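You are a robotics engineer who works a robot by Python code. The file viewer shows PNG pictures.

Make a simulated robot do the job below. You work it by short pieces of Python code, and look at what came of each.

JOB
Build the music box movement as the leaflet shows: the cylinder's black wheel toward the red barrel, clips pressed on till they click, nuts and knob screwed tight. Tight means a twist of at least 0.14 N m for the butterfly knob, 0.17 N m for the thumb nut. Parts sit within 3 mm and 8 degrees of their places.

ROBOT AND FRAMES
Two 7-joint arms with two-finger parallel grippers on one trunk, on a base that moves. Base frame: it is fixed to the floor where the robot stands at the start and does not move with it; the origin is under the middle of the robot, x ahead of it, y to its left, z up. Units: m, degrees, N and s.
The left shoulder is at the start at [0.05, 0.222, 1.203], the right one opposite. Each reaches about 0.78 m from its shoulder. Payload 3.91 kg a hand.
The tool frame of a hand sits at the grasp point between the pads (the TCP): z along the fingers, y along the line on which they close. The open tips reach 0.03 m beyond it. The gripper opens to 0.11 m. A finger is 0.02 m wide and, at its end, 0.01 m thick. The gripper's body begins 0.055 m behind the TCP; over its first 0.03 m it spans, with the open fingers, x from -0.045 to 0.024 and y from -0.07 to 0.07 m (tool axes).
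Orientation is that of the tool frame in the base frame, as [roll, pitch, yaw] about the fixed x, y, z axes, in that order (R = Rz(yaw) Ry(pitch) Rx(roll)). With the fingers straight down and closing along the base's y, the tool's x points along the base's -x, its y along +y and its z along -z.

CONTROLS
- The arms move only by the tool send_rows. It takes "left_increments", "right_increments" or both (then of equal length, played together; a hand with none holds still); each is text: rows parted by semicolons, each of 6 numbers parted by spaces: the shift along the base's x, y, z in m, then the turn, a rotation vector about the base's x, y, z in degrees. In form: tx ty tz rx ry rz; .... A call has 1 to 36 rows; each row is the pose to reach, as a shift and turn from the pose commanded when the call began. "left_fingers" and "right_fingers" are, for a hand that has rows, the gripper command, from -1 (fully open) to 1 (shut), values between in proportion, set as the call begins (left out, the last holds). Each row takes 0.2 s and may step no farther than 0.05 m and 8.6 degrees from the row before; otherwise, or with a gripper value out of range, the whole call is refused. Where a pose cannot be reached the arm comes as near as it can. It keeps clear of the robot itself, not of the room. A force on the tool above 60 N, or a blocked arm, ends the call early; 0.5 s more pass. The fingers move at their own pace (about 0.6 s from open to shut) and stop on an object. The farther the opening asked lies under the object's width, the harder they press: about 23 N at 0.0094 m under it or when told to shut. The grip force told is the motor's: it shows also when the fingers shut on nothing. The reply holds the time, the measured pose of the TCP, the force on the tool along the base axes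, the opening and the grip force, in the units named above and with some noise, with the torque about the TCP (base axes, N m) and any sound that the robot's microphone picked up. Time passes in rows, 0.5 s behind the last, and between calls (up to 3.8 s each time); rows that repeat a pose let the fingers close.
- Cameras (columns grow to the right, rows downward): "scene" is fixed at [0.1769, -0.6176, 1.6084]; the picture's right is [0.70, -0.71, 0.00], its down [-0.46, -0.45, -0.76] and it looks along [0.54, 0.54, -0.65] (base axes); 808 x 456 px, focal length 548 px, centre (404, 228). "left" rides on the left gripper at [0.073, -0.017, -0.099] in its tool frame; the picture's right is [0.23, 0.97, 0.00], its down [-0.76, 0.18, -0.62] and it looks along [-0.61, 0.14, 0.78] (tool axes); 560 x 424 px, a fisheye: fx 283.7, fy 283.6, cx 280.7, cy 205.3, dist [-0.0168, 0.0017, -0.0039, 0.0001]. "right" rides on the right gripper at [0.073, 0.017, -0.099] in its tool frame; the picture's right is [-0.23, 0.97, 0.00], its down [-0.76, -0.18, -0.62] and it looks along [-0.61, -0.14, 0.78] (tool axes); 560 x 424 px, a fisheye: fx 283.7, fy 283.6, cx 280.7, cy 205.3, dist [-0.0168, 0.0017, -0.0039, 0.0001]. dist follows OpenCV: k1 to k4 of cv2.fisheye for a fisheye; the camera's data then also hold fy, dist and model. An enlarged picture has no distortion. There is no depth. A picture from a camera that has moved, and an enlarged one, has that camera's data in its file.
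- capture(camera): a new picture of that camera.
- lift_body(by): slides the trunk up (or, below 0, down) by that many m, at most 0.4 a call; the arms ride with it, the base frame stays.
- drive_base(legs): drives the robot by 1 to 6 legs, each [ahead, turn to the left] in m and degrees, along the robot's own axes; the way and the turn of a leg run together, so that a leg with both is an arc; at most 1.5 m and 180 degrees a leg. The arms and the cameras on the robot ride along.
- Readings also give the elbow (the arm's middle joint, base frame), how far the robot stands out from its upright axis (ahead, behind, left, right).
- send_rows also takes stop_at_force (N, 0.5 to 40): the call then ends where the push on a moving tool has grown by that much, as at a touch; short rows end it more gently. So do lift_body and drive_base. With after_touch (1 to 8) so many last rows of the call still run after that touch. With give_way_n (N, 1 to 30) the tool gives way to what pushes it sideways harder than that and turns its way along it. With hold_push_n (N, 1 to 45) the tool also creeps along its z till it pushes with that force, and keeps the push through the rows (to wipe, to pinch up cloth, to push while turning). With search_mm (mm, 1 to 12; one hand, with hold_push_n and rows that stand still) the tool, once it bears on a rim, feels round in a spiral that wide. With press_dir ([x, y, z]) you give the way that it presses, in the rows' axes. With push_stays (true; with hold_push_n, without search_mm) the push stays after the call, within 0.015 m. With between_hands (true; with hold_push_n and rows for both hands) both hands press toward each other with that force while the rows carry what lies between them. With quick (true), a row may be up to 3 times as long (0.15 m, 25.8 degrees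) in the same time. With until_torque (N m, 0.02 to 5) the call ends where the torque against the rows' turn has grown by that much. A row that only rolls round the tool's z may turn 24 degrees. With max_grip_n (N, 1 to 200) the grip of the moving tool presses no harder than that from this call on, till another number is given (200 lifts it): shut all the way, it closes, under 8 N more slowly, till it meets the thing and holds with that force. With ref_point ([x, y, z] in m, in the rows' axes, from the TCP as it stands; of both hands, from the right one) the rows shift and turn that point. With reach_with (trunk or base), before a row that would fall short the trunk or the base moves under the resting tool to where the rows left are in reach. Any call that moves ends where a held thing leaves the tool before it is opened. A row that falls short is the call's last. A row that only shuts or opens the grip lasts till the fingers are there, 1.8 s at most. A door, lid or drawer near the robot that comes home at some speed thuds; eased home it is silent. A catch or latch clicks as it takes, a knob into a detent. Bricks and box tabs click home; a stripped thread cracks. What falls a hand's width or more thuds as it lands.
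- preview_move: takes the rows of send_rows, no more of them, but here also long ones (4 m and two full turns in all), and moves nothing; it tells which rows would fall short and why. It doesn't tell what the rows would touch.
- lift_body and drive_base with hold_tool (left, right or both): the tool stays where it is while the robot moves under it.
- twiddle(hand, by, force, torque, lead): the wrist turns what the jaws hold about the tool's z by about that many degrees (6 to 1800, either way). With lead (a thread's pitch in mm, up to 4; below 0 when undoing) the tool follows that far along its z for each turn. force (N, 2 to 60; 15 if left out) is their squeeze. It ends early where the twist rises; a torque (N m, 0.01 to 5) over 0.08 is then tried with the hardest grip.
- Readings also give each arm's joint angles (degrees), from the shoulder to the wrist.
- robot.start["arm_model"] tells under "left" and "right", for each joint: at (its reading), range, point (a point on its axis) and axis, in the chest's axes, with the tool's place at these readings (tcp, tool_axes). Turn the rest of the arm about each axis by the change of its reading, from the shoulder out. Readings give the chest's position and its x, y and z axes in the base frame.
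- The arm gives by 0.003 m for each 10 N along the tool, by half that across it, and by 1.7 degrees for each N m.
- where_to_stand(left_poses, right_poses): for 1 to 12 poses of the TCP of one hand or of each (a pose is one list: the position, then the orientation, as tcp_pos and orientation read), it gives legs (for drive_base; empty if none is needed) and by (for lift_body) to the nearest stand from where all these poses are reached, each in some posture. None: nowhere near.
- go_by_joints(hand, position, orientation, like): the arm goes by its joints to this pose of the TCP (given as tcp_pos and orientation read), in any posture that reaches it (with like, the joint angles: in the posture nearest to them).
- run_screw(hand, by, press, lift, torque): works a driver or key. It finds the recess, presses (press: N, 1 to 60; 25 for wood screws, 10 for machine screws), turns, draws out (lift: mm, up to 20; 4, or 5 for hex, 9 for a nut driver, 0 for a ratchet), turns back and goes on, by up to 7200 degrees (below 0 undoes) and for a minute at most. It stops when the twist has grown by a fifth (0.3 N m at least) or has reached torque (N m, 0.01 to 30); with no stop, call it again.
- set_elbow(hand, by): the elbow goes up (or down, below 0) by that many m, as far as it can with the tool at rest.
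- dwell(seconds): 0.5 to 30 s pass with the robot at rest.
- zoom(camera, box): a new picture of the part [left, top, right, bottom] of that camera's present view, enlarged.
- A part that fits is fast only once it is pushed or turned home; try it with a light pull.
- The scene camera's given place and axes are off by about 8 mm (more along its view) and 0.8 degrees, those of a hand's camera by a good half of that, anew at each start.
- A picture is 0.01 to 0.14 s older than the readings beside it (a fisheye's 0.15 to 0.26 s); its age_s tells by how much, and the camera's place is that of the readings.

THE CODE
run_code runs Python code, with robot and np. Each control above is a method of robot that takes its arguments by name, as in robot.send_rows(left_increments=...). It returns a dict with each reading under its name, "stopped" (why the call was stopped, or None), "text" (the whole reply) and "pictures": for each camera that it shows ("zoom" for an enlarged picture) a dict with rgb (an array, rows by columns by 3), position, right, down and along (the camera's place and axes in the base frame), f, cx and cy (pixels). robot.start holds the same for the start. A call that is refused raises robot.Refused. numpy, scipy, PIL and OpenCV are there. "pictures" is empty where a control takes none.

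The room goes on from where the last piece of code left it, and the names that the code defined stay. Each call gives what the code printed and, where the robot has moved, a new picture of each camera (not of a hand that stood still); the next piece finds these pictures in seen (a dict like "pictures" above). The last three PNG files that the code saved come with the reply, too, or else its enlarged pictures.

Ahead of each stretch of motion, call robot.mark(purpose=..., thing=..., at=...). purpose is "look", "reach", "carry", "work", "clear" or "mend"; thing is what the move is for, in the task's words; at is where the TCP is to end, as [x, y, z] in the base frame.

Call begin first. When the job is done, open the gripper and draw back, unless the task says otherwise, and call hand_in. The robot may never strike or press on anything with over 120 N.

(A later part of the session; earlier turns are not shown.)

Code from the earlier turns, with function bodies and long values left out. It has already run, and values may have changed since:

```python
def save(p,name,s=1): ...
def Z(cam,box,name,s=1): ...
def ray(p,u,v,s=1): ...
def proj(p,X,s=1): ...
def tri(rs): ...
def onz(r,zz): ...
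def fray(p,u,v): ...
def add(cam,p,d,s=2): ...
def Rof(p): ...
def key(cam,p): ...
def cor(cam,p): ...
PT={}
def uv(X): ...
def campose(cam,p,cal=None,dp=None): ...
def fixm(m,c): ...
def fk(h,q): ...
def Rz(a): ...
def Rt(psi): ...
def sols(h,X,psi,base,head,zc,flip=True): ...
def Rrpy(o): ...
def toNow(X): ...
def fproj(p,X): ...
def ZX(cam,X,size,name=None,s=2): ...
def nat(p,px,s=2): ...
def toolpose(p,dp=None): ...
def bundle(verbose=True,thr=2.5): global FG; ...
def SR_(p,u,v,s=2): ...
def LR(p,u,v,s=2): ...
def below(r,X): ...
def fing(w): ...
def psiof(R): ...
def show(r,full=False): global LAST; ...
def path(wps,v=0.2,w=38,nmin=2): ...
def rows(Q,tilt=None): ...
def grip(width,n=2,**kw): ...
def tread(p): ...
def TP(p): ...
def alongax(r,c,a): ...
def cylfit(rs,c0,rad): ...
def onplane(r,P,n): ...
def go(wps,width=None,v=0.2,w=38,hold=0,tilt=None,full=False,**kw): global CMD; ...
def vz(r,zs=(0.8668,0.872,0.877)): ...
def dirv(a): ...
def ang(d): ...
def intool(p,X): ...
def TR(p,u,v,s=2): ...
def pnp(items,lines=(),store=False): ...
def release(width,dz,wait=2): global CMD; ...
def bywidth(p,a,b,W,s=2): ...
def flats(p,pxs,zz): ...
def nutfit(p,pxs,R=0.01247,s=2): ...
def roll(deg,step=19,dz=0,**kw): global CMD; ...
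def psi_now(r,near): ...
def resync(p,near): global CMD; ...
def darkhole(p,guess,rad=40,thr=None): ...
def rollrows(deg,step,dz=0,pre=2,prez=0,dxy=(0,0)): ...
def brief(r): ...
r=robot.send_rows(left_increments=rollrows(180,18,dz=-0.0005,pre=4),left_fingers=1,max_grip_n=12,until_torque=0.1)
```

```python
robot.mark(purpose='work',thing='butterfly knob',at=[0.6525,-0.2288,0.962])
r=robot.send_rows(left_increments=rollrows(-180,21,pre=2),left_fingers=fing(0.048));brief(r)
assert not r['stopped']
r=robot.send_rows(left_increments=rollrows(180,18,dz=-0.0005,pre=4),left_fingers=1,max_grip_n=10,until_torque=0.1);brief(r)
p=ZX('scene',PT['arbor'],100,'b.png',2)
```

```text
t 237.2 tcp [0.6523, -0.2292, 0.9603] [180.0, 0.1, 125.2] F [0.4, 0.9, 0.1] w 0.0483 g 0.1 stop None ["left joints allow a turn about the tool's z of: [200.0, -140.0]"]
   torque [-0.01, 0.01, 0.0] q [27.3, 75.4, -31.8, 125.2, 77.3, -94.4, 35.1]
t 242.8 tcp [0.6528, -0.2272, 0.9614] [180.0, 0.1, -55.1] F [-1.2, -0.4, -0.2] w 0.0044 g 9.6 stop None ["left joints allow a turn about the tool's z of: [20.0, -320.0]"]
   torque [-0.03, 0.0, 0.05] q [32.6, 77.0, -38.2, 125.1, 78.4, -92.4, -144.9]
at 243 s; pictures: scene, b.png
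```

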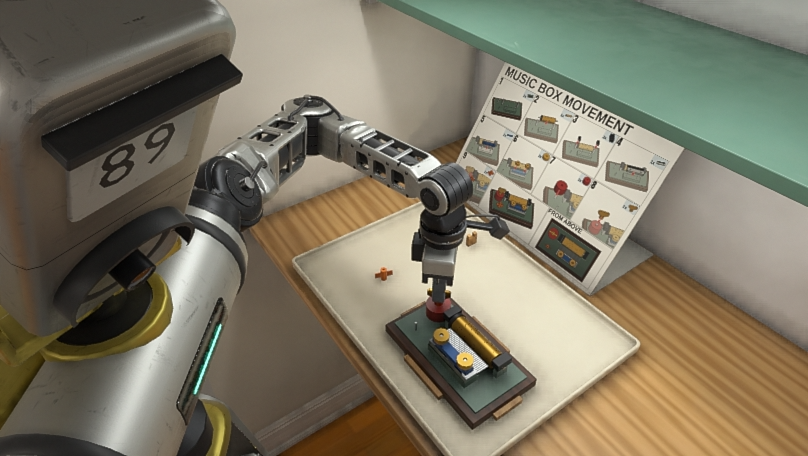

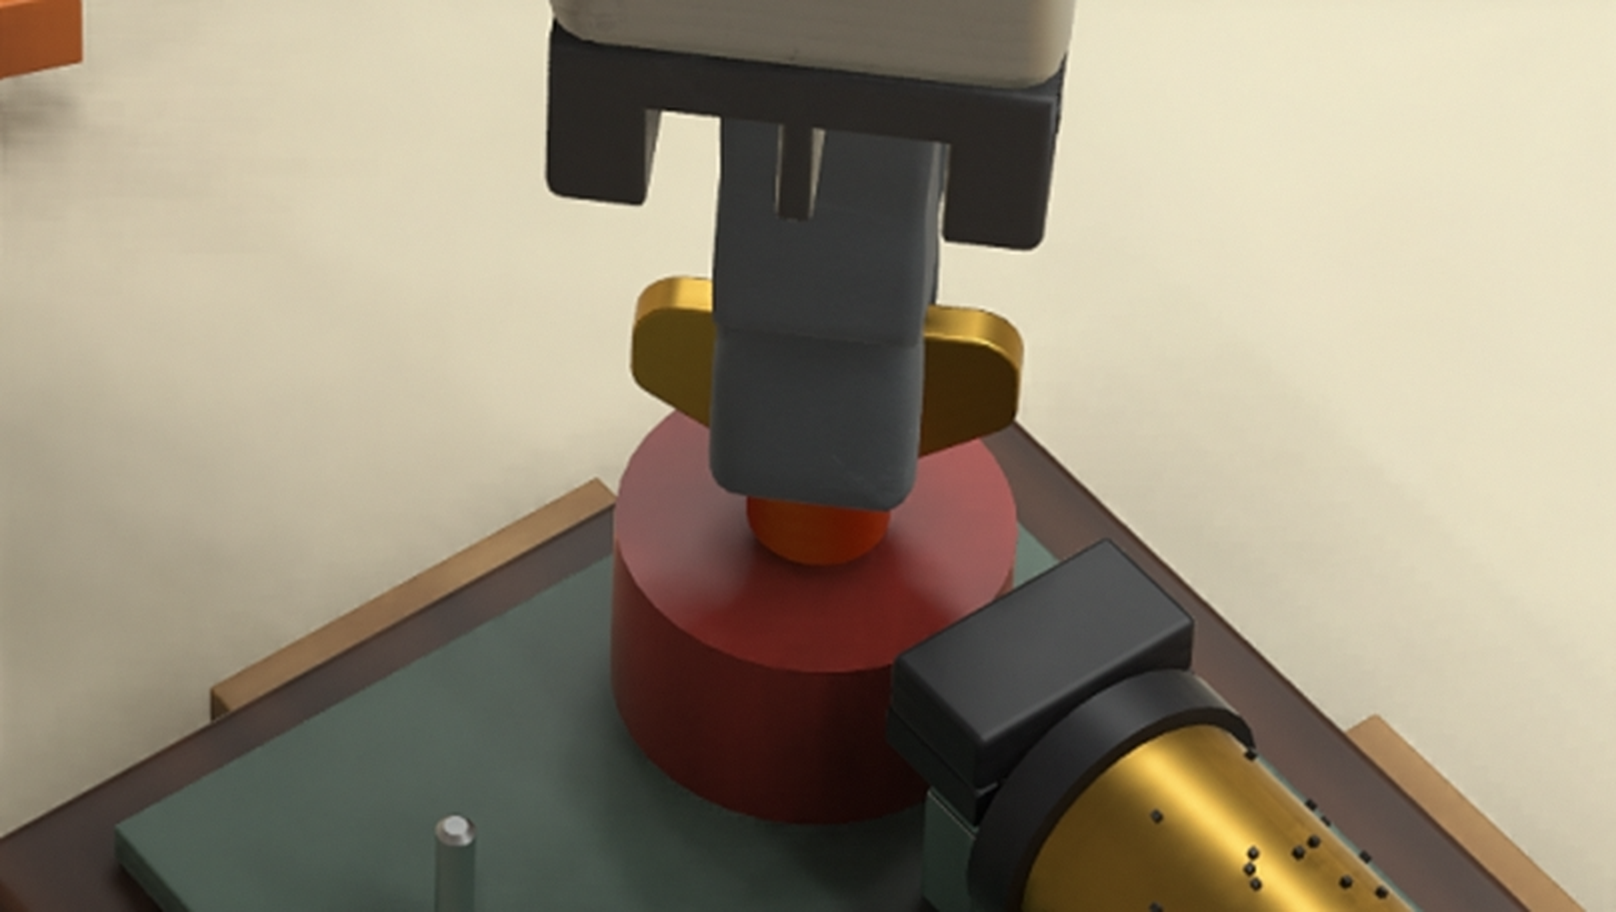

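```python
robot.mark(purpose='work',thing='butterfly knob',at=[0.6525,-0.2288,0.961])
r=robot.send_rows(left_increments=rollrows(-180,21,pre=2,prez=0.0003),left_fingers=fing(0.048));brief(r)
assert not r['stopped']
r=robot.send_rows(left_increments=rollrows(180,12,dz=-0.0005,pre=4),left_fingers=1,max_grip_n=10,until_torque=0.1);brief(r)
p=ZX('scene',PT['arbor'],100,'b.png',2)
q=Z('left',[205,80,365,240],'a.png',2)
```

```text
t 245.9 tcp [0.6536, -0.229, 0.9615] [179.9, -0.1, 125.1] F [-0.2, 0.8, 1.3] w 0.0477 g 0.2 stop None ["left joints allow a turn about the tool's z of: [200.0, -140.0]"]
   torque [0.0, -0.01, 0.0] q [28.6, 75.5, -33.0, 125.0, 77.5, -94.4, 34.9]
t 252.6 tcp [0.6533, -0.2285, 0.9611] [179.9, 0.0, -55.2] F [-2.2, 2.0, -0.1] w 0.0043 g 9.1 stop None ["left joints allow a turn about the tool's z of: [20.0, -320.0]"]
   torque [-0.05, -0.06, 0.04] q [33.4, 77.4, -39.0, 125.1, 78.6, -92.1, -144.9]
at 253 s; pictures: scene, b.png, a.png
```

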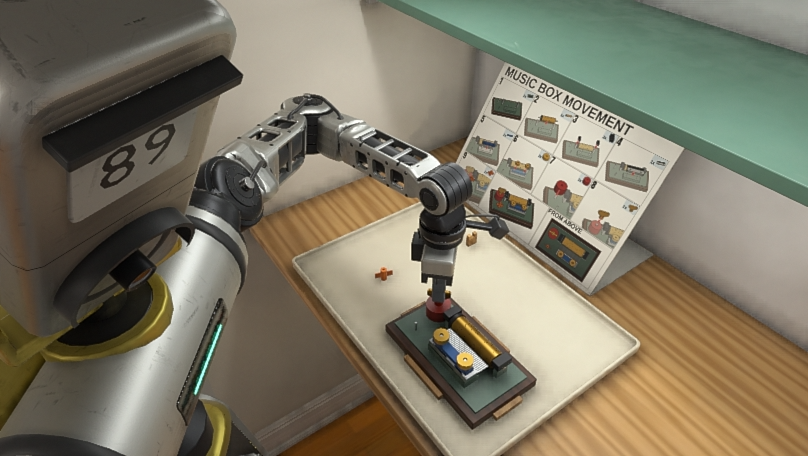

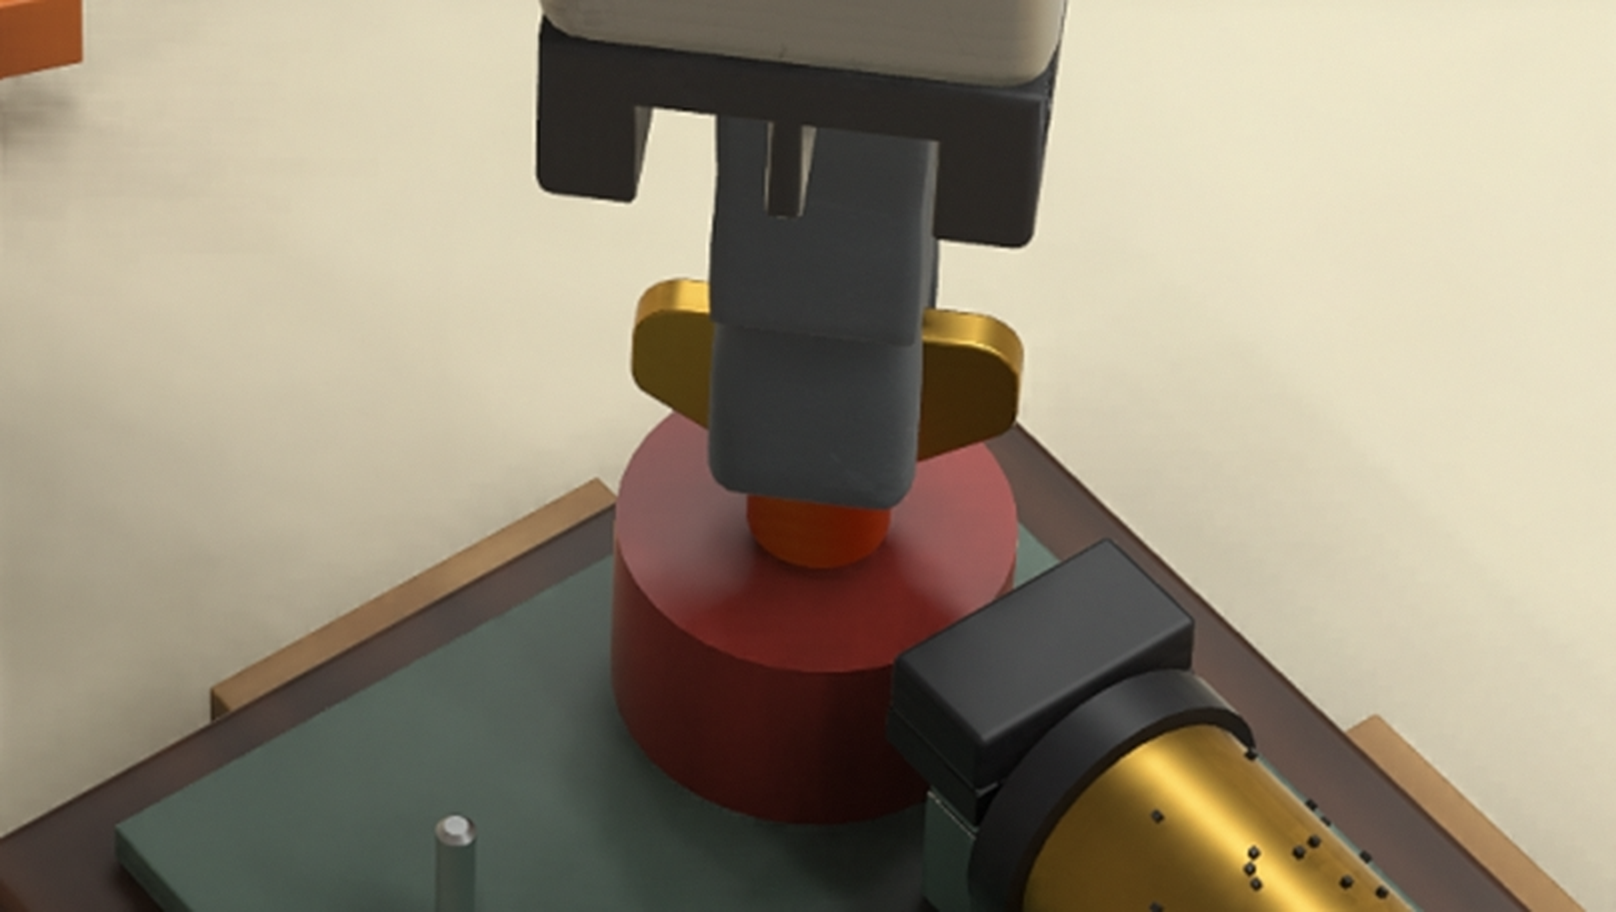

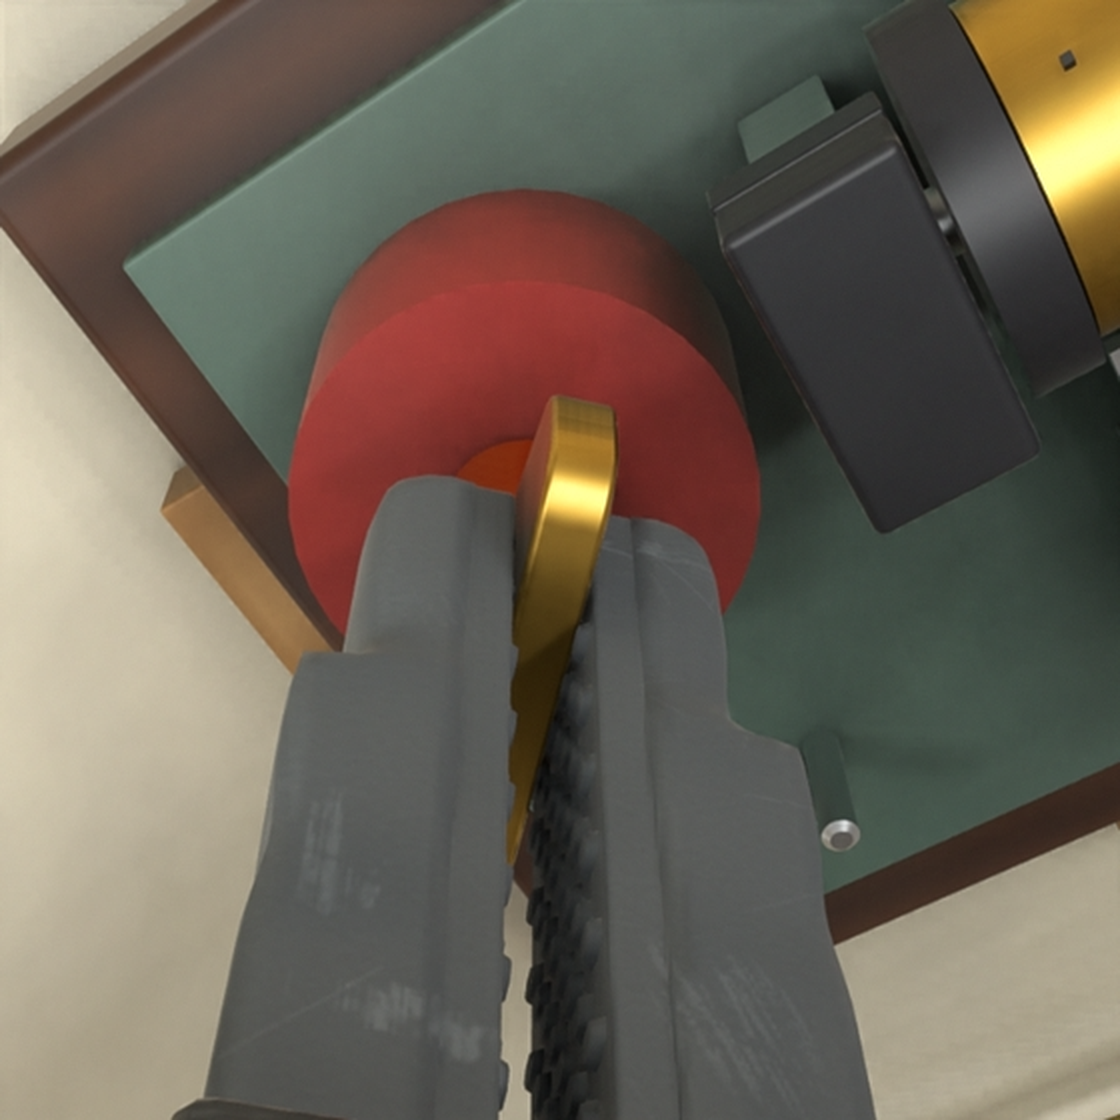

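```python
robot.mark(purpose='work',thing='butterfly knob',at=[0.6525,-0.2288,0.961])
r=robot.send_rows(left_increments=rollrows(-180,21,pre=2,prez=0.0003,dxy=(-0.0002,0.0001)),left_fingers=fing(0.048));brief(r)
assert not r['stopped']
r=robot.send_rows(left_increments=rollrows(180,9,dz=-0.0005,pre=4),left_fingers=1,max_grip_n=10,until_torque=0.1);brief(r)
p=ZX('scene',PT['arbor'],100,'b.png',2)
q=Z('left',[205,80,365,240],'a.png',2)
```

```text
t 255.7 tcp [0.6528, -0.2291, 0.9609] [180.0, 0.1, 125.4] F [0.6, 0.1, -0.2] w 0.0476 g 0.0 stop None ["left joints allow a turn about the tool's z of: [200.0, -140.0]"]
   torque [0.01, -0.04, 0.03] q [27.2, 75.3, -31.5, 125.2, 77.4, -94.6, 35.0]
t 263.3 tcp [0.6532, -0.2292, 0.9604] [-179.9, -0.2, -55.2] F [-0.4, -0.3, 0.4] w 0.0046 g 10.1 stop None ["left joints allow a turn about the tool's z of: [20.0, -320.0]"]
   torque [-0.03, -0.02, 0.03] q [32.4, 77.1, -37.9, 125.3, 78.2, -92.3, -145.0]
at 263 s; pictures: scene, b.png, a.png
```

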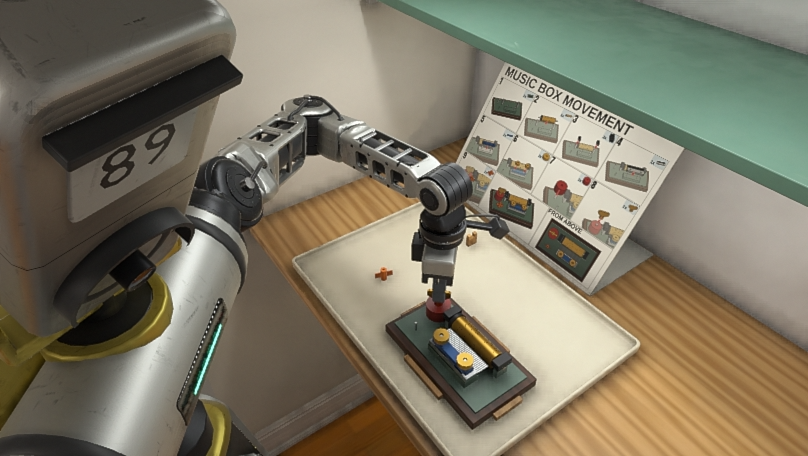

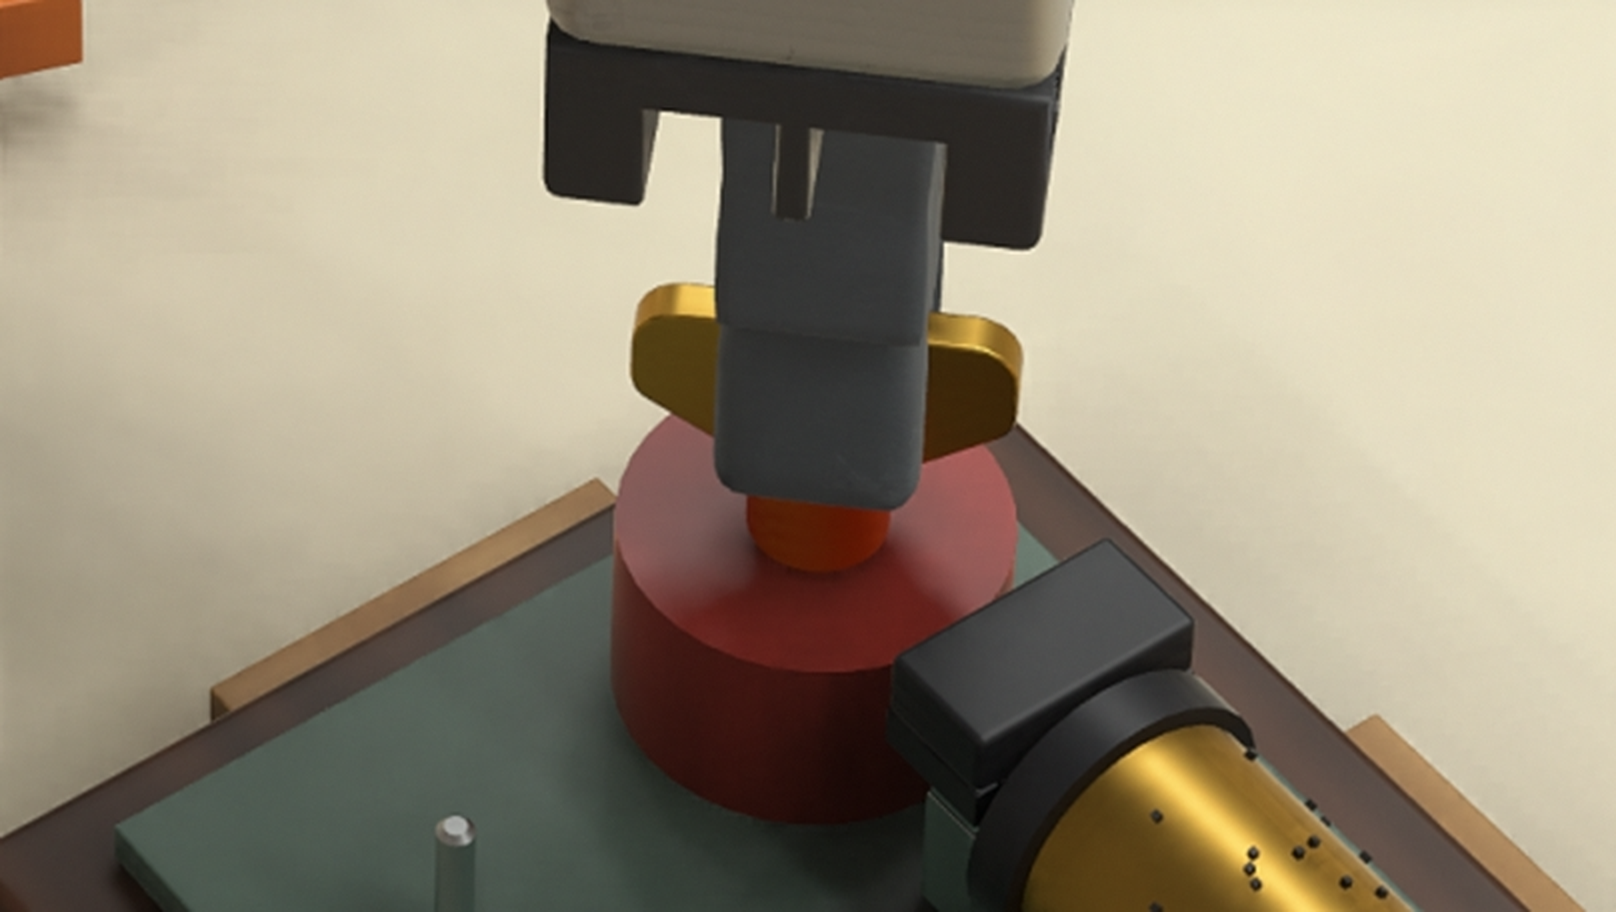

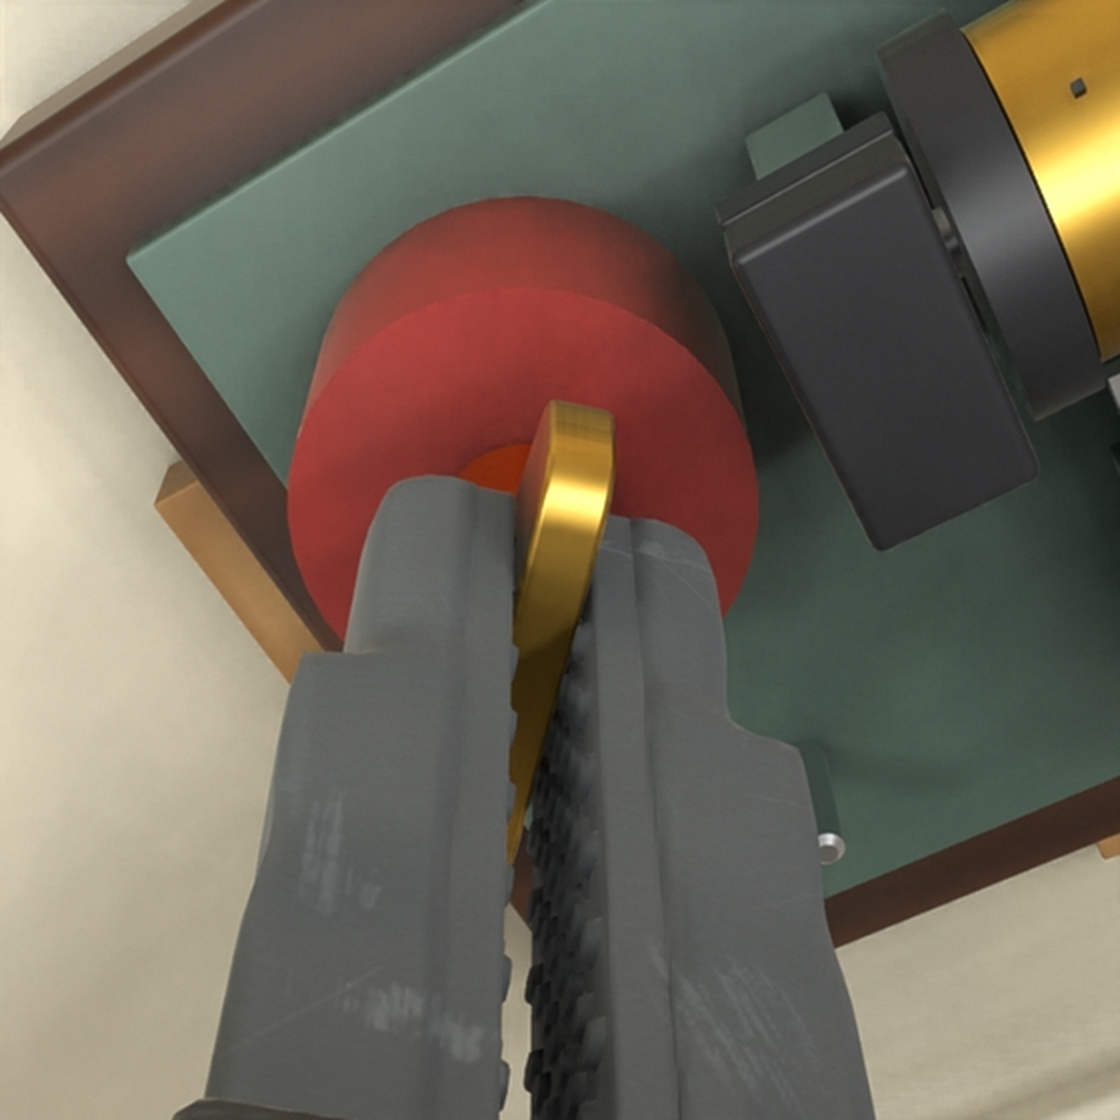

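```python
robot.mark(purpose='work',thing='butterfly knob',at=[0.6525,-0.2288,0.9605])
r=robot.send_rows(left_increments=rollrows(-180,21,pre=2,prez=0.0001),left_fingers=fing(0.048));brief(r)
assert not r['stopped']
r=robot.send_rows(left_increments=rollrows(155,5,dz=-0.0004,pre=4),left_fingers=1,max_grip_n=13,until_torque=0.16);show(r,True)
p=ZX('scene',PT['arbor'],100,'b.png',2)
q=Z('left',[205,80,365,240],'a.png',2)
```

```text
t 266.3 tcp [0.6517, -0.2285, 0.9603] [180.0, 0.0, 125.3] F [0.2, -0.1, 0.5] w 0.0474 g 0.1 stop None ["left joints allow a turn about the tool's z of: [200.0, -140.0]"]
   torque [0.01, -0.01, 0.0] q [28.2, 75.7, -32.8, 125.0, 77.6, -94.1, 34.9]
time_s: 271.0
left_tcp_pos: [0.6521, -0.2291, 0.961]
left_orientation: [180.0, 0.0, 99.6]
left_contact_force: [0.5, 0.2, 0.6]
left_torque: [-0.01, 0.01, -0.09]
left_width: 0.0046
left_grasp_force: 15.1
left_joint angles: [29.0, 76.0, -33.8, 125.1, 77.7, -93.8, 9.4]
left_elbow: [0.6309, 0.06, 1.1339]
left joints allow a turn about the tool's z of: [180.0, -170.0]
robot x, y, heading: [0.1864, -0.2047, -47.9]
stopped in row 10 (left hand): the torque grew by the amount asked; the commanded pose is now the measured one
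at 271 s; pictures: scene, left, b.png, a.png
```

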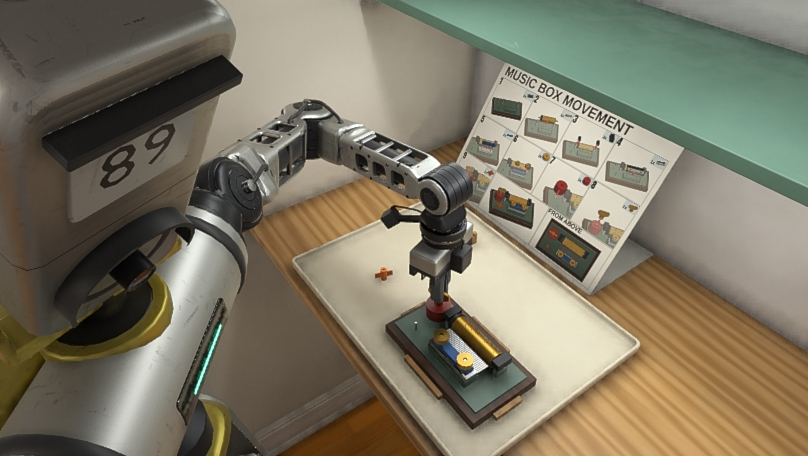

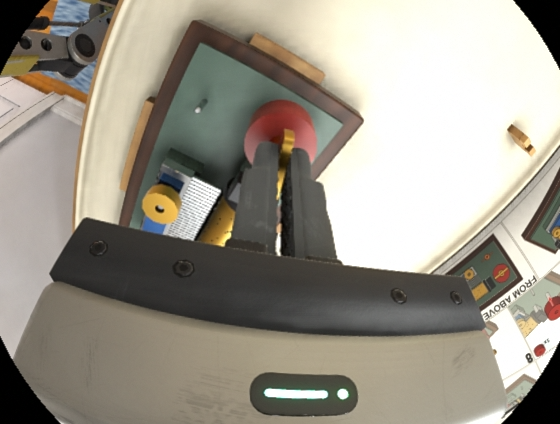

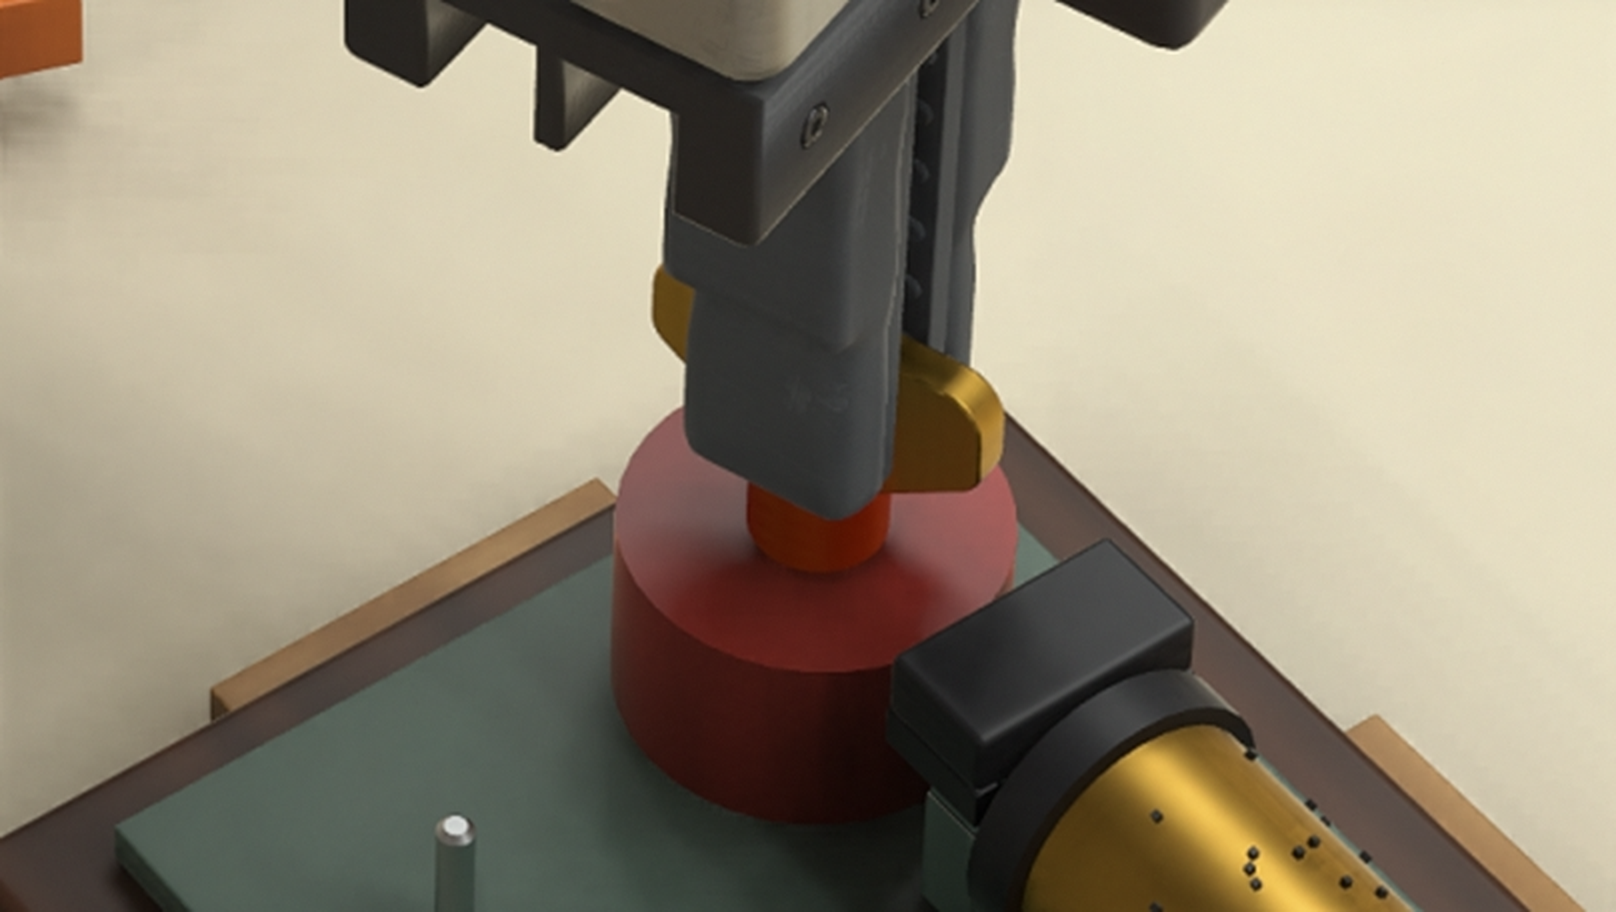

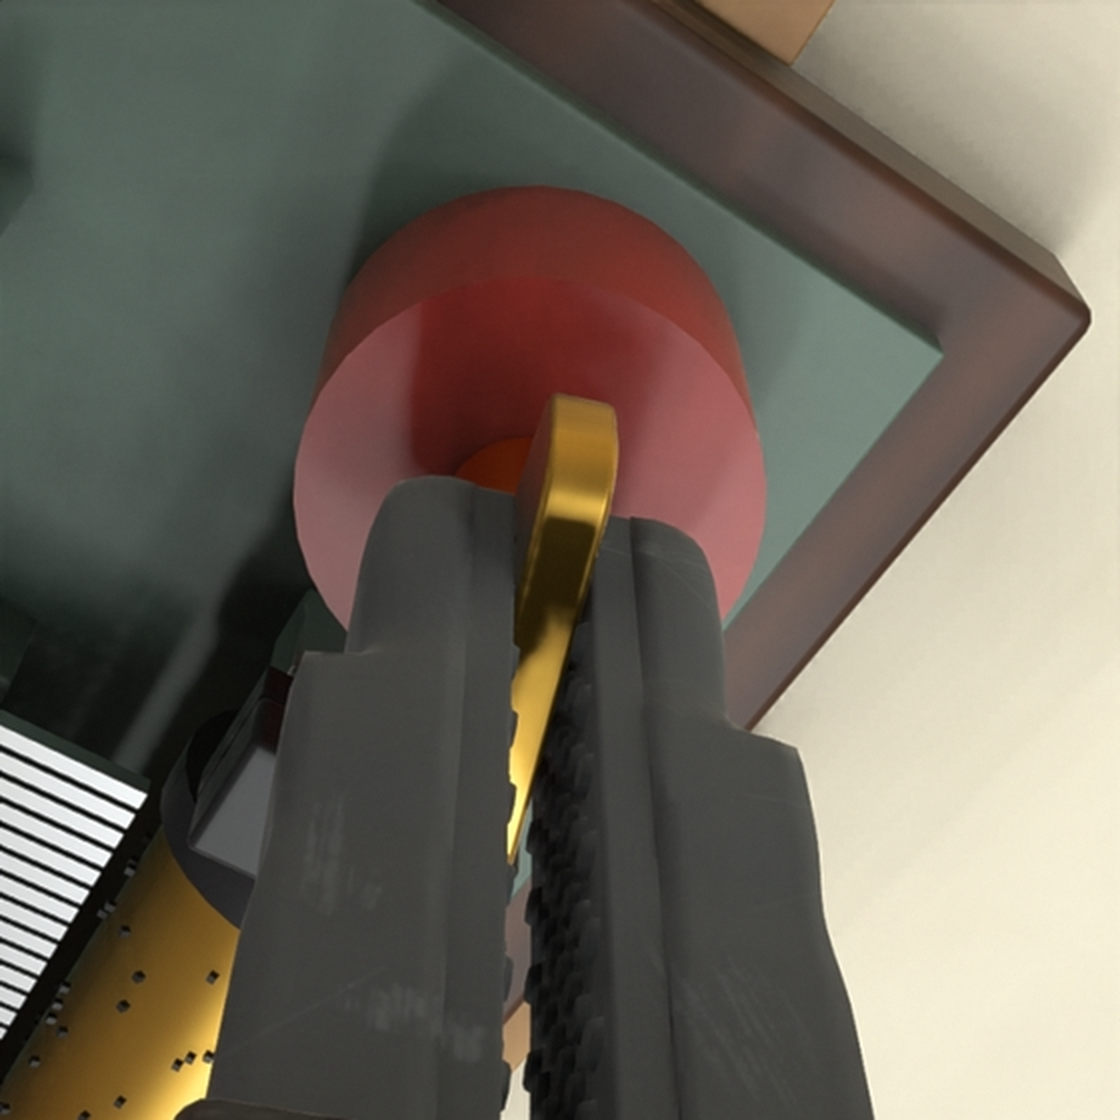

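```python
robot.mark(purpose='work',thing='butterfly knob',at=[0.6525,-0.2288,0.9605])
tx=';'.join(f"0 0 0 0 0 {-a}" for a in (1,2,3,4,4,4))
r=robot.send_rows(left_increments=tx,left_fingers=1,until_torque=0.36);show(r,True)
q=Z('left',[205,80,365,240],'a.png',2)
```

```text
time_s: 273.1
left_tcp_pos: [0.6521, -0.2291, 0.961]
left_orientation: [-179.9, 0.0, 96.5]
left_contact_force: [-0.2, -1.1, 0.2]
left_mean force: [-0.27, -0.26, 0.29]
left_torque: [0.0, -0.01, 0.18]
left_width: 0.0047
left_grasp_force: 13.9
left_joint angles: [29.1, 76.0, -33.9, 125.1, 77.7, -93.7, 6.2]
left_elbow: [0.6309, 0.06, 1.1339]
left joints allow a turn about the tool's z of: [170.0, -170.0]
robot x, y, heading: [0.1864, -0.2047, -47.9]
at 273 s; pictures: scene, left, a.png
```

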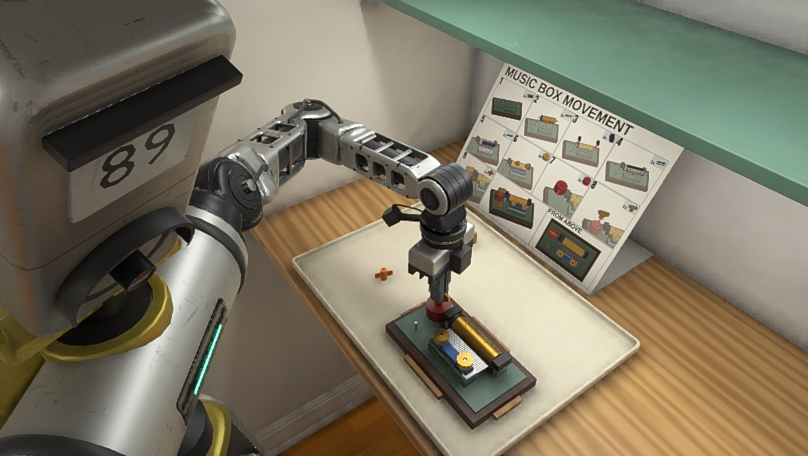

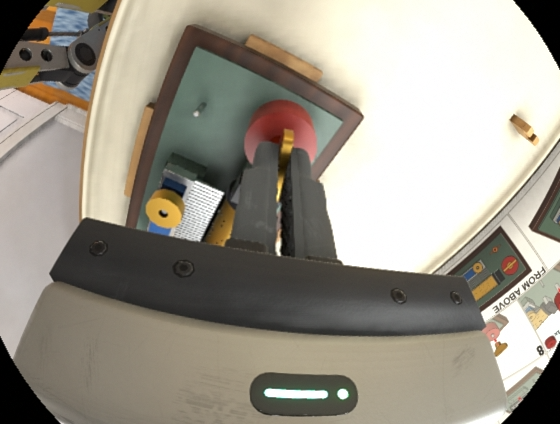

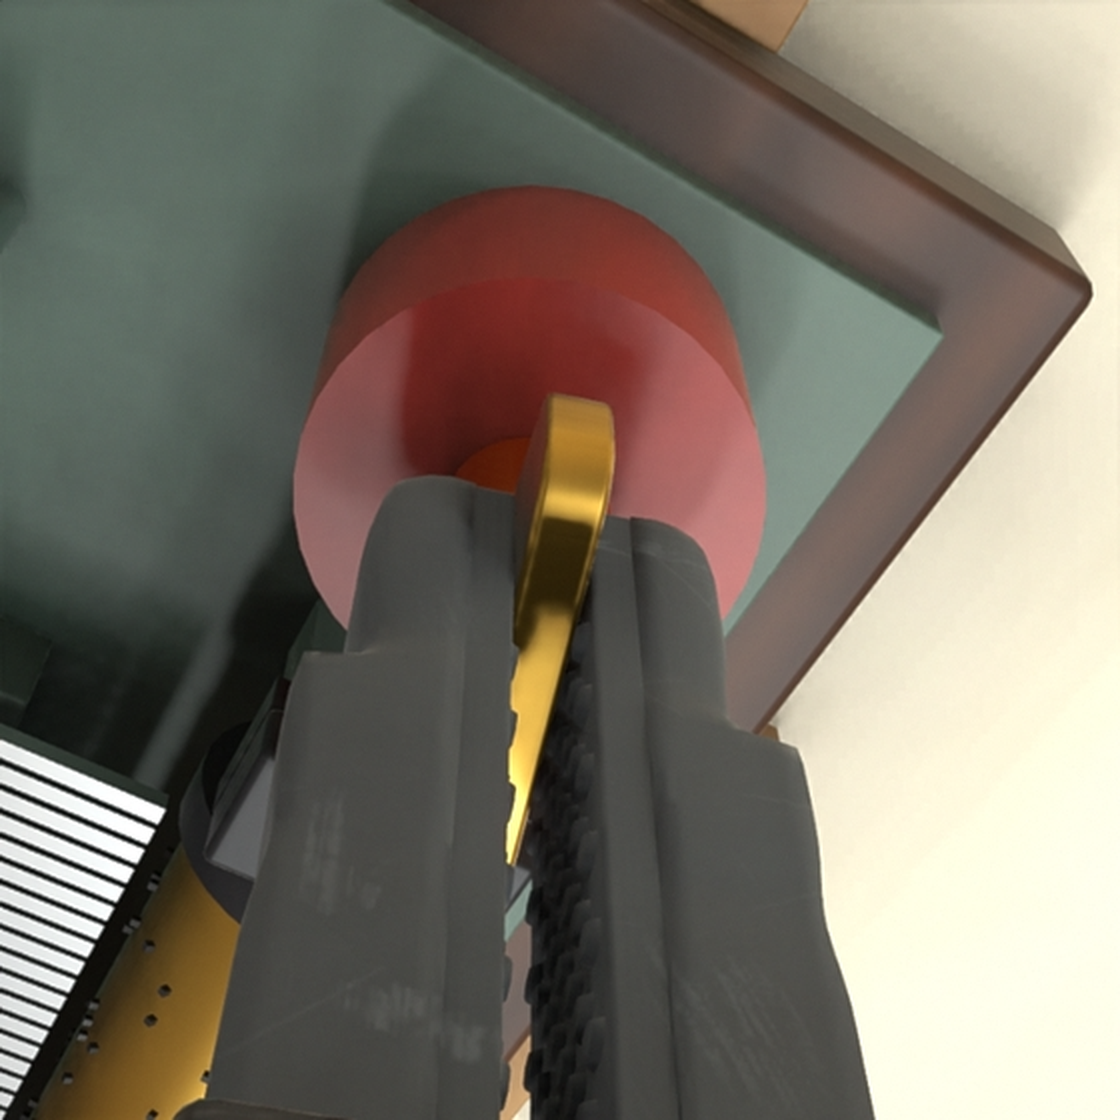

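```python
c=robot.capture(camera='scene');print(c.keys());print(c['text'])
if 'left_torque' not in c:
    for i in range(2):
        r=robot.dwell(seconds=0.5);brief(r)
else:
    print([robot.capture(camera='scene')['left_torque'] for i in range(6)])
```

```text
dict_keys(['stopped', 'text', 'taken', 'pictures'])
taken
t 273.6 tcp [0.6521, -0.2291, 0.961] [180.0, 0.0, 96.3] F [-0.5, 0.2, 0.3] w 0.0047 g 13.9 stop None []
   torque [-0.04, 0.02, 0.17] q [29.1, 76.0, -33.9, 125.1, 77.7, -93.7, 6.2]
t 274.1 tcp [0.6521, -0.2291, 0.961] [180.0, 0.0, 96.3] F [-1.2, 0.3, -0.1] w 0.0047 g 13.8 stop None []
   torque [0.01, -0.02, 0.21] q [29.1, 76.0, -33.9, 125.1, 77.7, -93.7, 6.2]
at 274 s; pictures: scene
```

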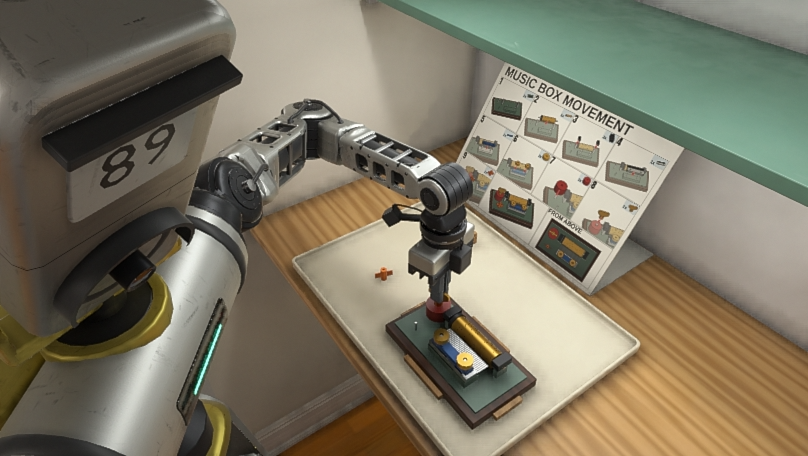

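```python
robot.mark(purpose='work',thing='butterfly knob',at=[0.6525,-0.2288,0.9605])
tx=';'.join(f"0 0 0 0 0 {-a}" for a in (1,2,2.5))
r=robot.send_rows(left_increments=tx);show(r,True)
q=Z('left',[205,80,365,240],'a.png',2)
p=ZX('scene',np.r_[PT['fan'][:2],0.88],70,'b.png',2)
pl=Z('scene',[460,150,640,290],'c.png',2)
```

```text
time_s: 275.0
left_tcp_pos: [0.6521, -0.2291, 0.961]
left_orientation: [-179.9, 0.0, 93.8]
left_contact_force: [-0.1, -0.3, 2.2]
left_torque: [-0.01, 0.04, 0.22]
left_width: 0.0047
left_grasp_force: 14.1
left_joint angles: [29.2, 76.0, -34.0, 125.0, 77.7, -93.7, 3.6]
left_elbow: [0.6309, 0.06, 1.1339]
left joints allow a turn about the tool's z of: [170.0, -170.0]
robot x, y, heading: [0.1864, -0.2047, -47.9]
at 275 s; pictures: scene, a.png, b.png, c.png
```

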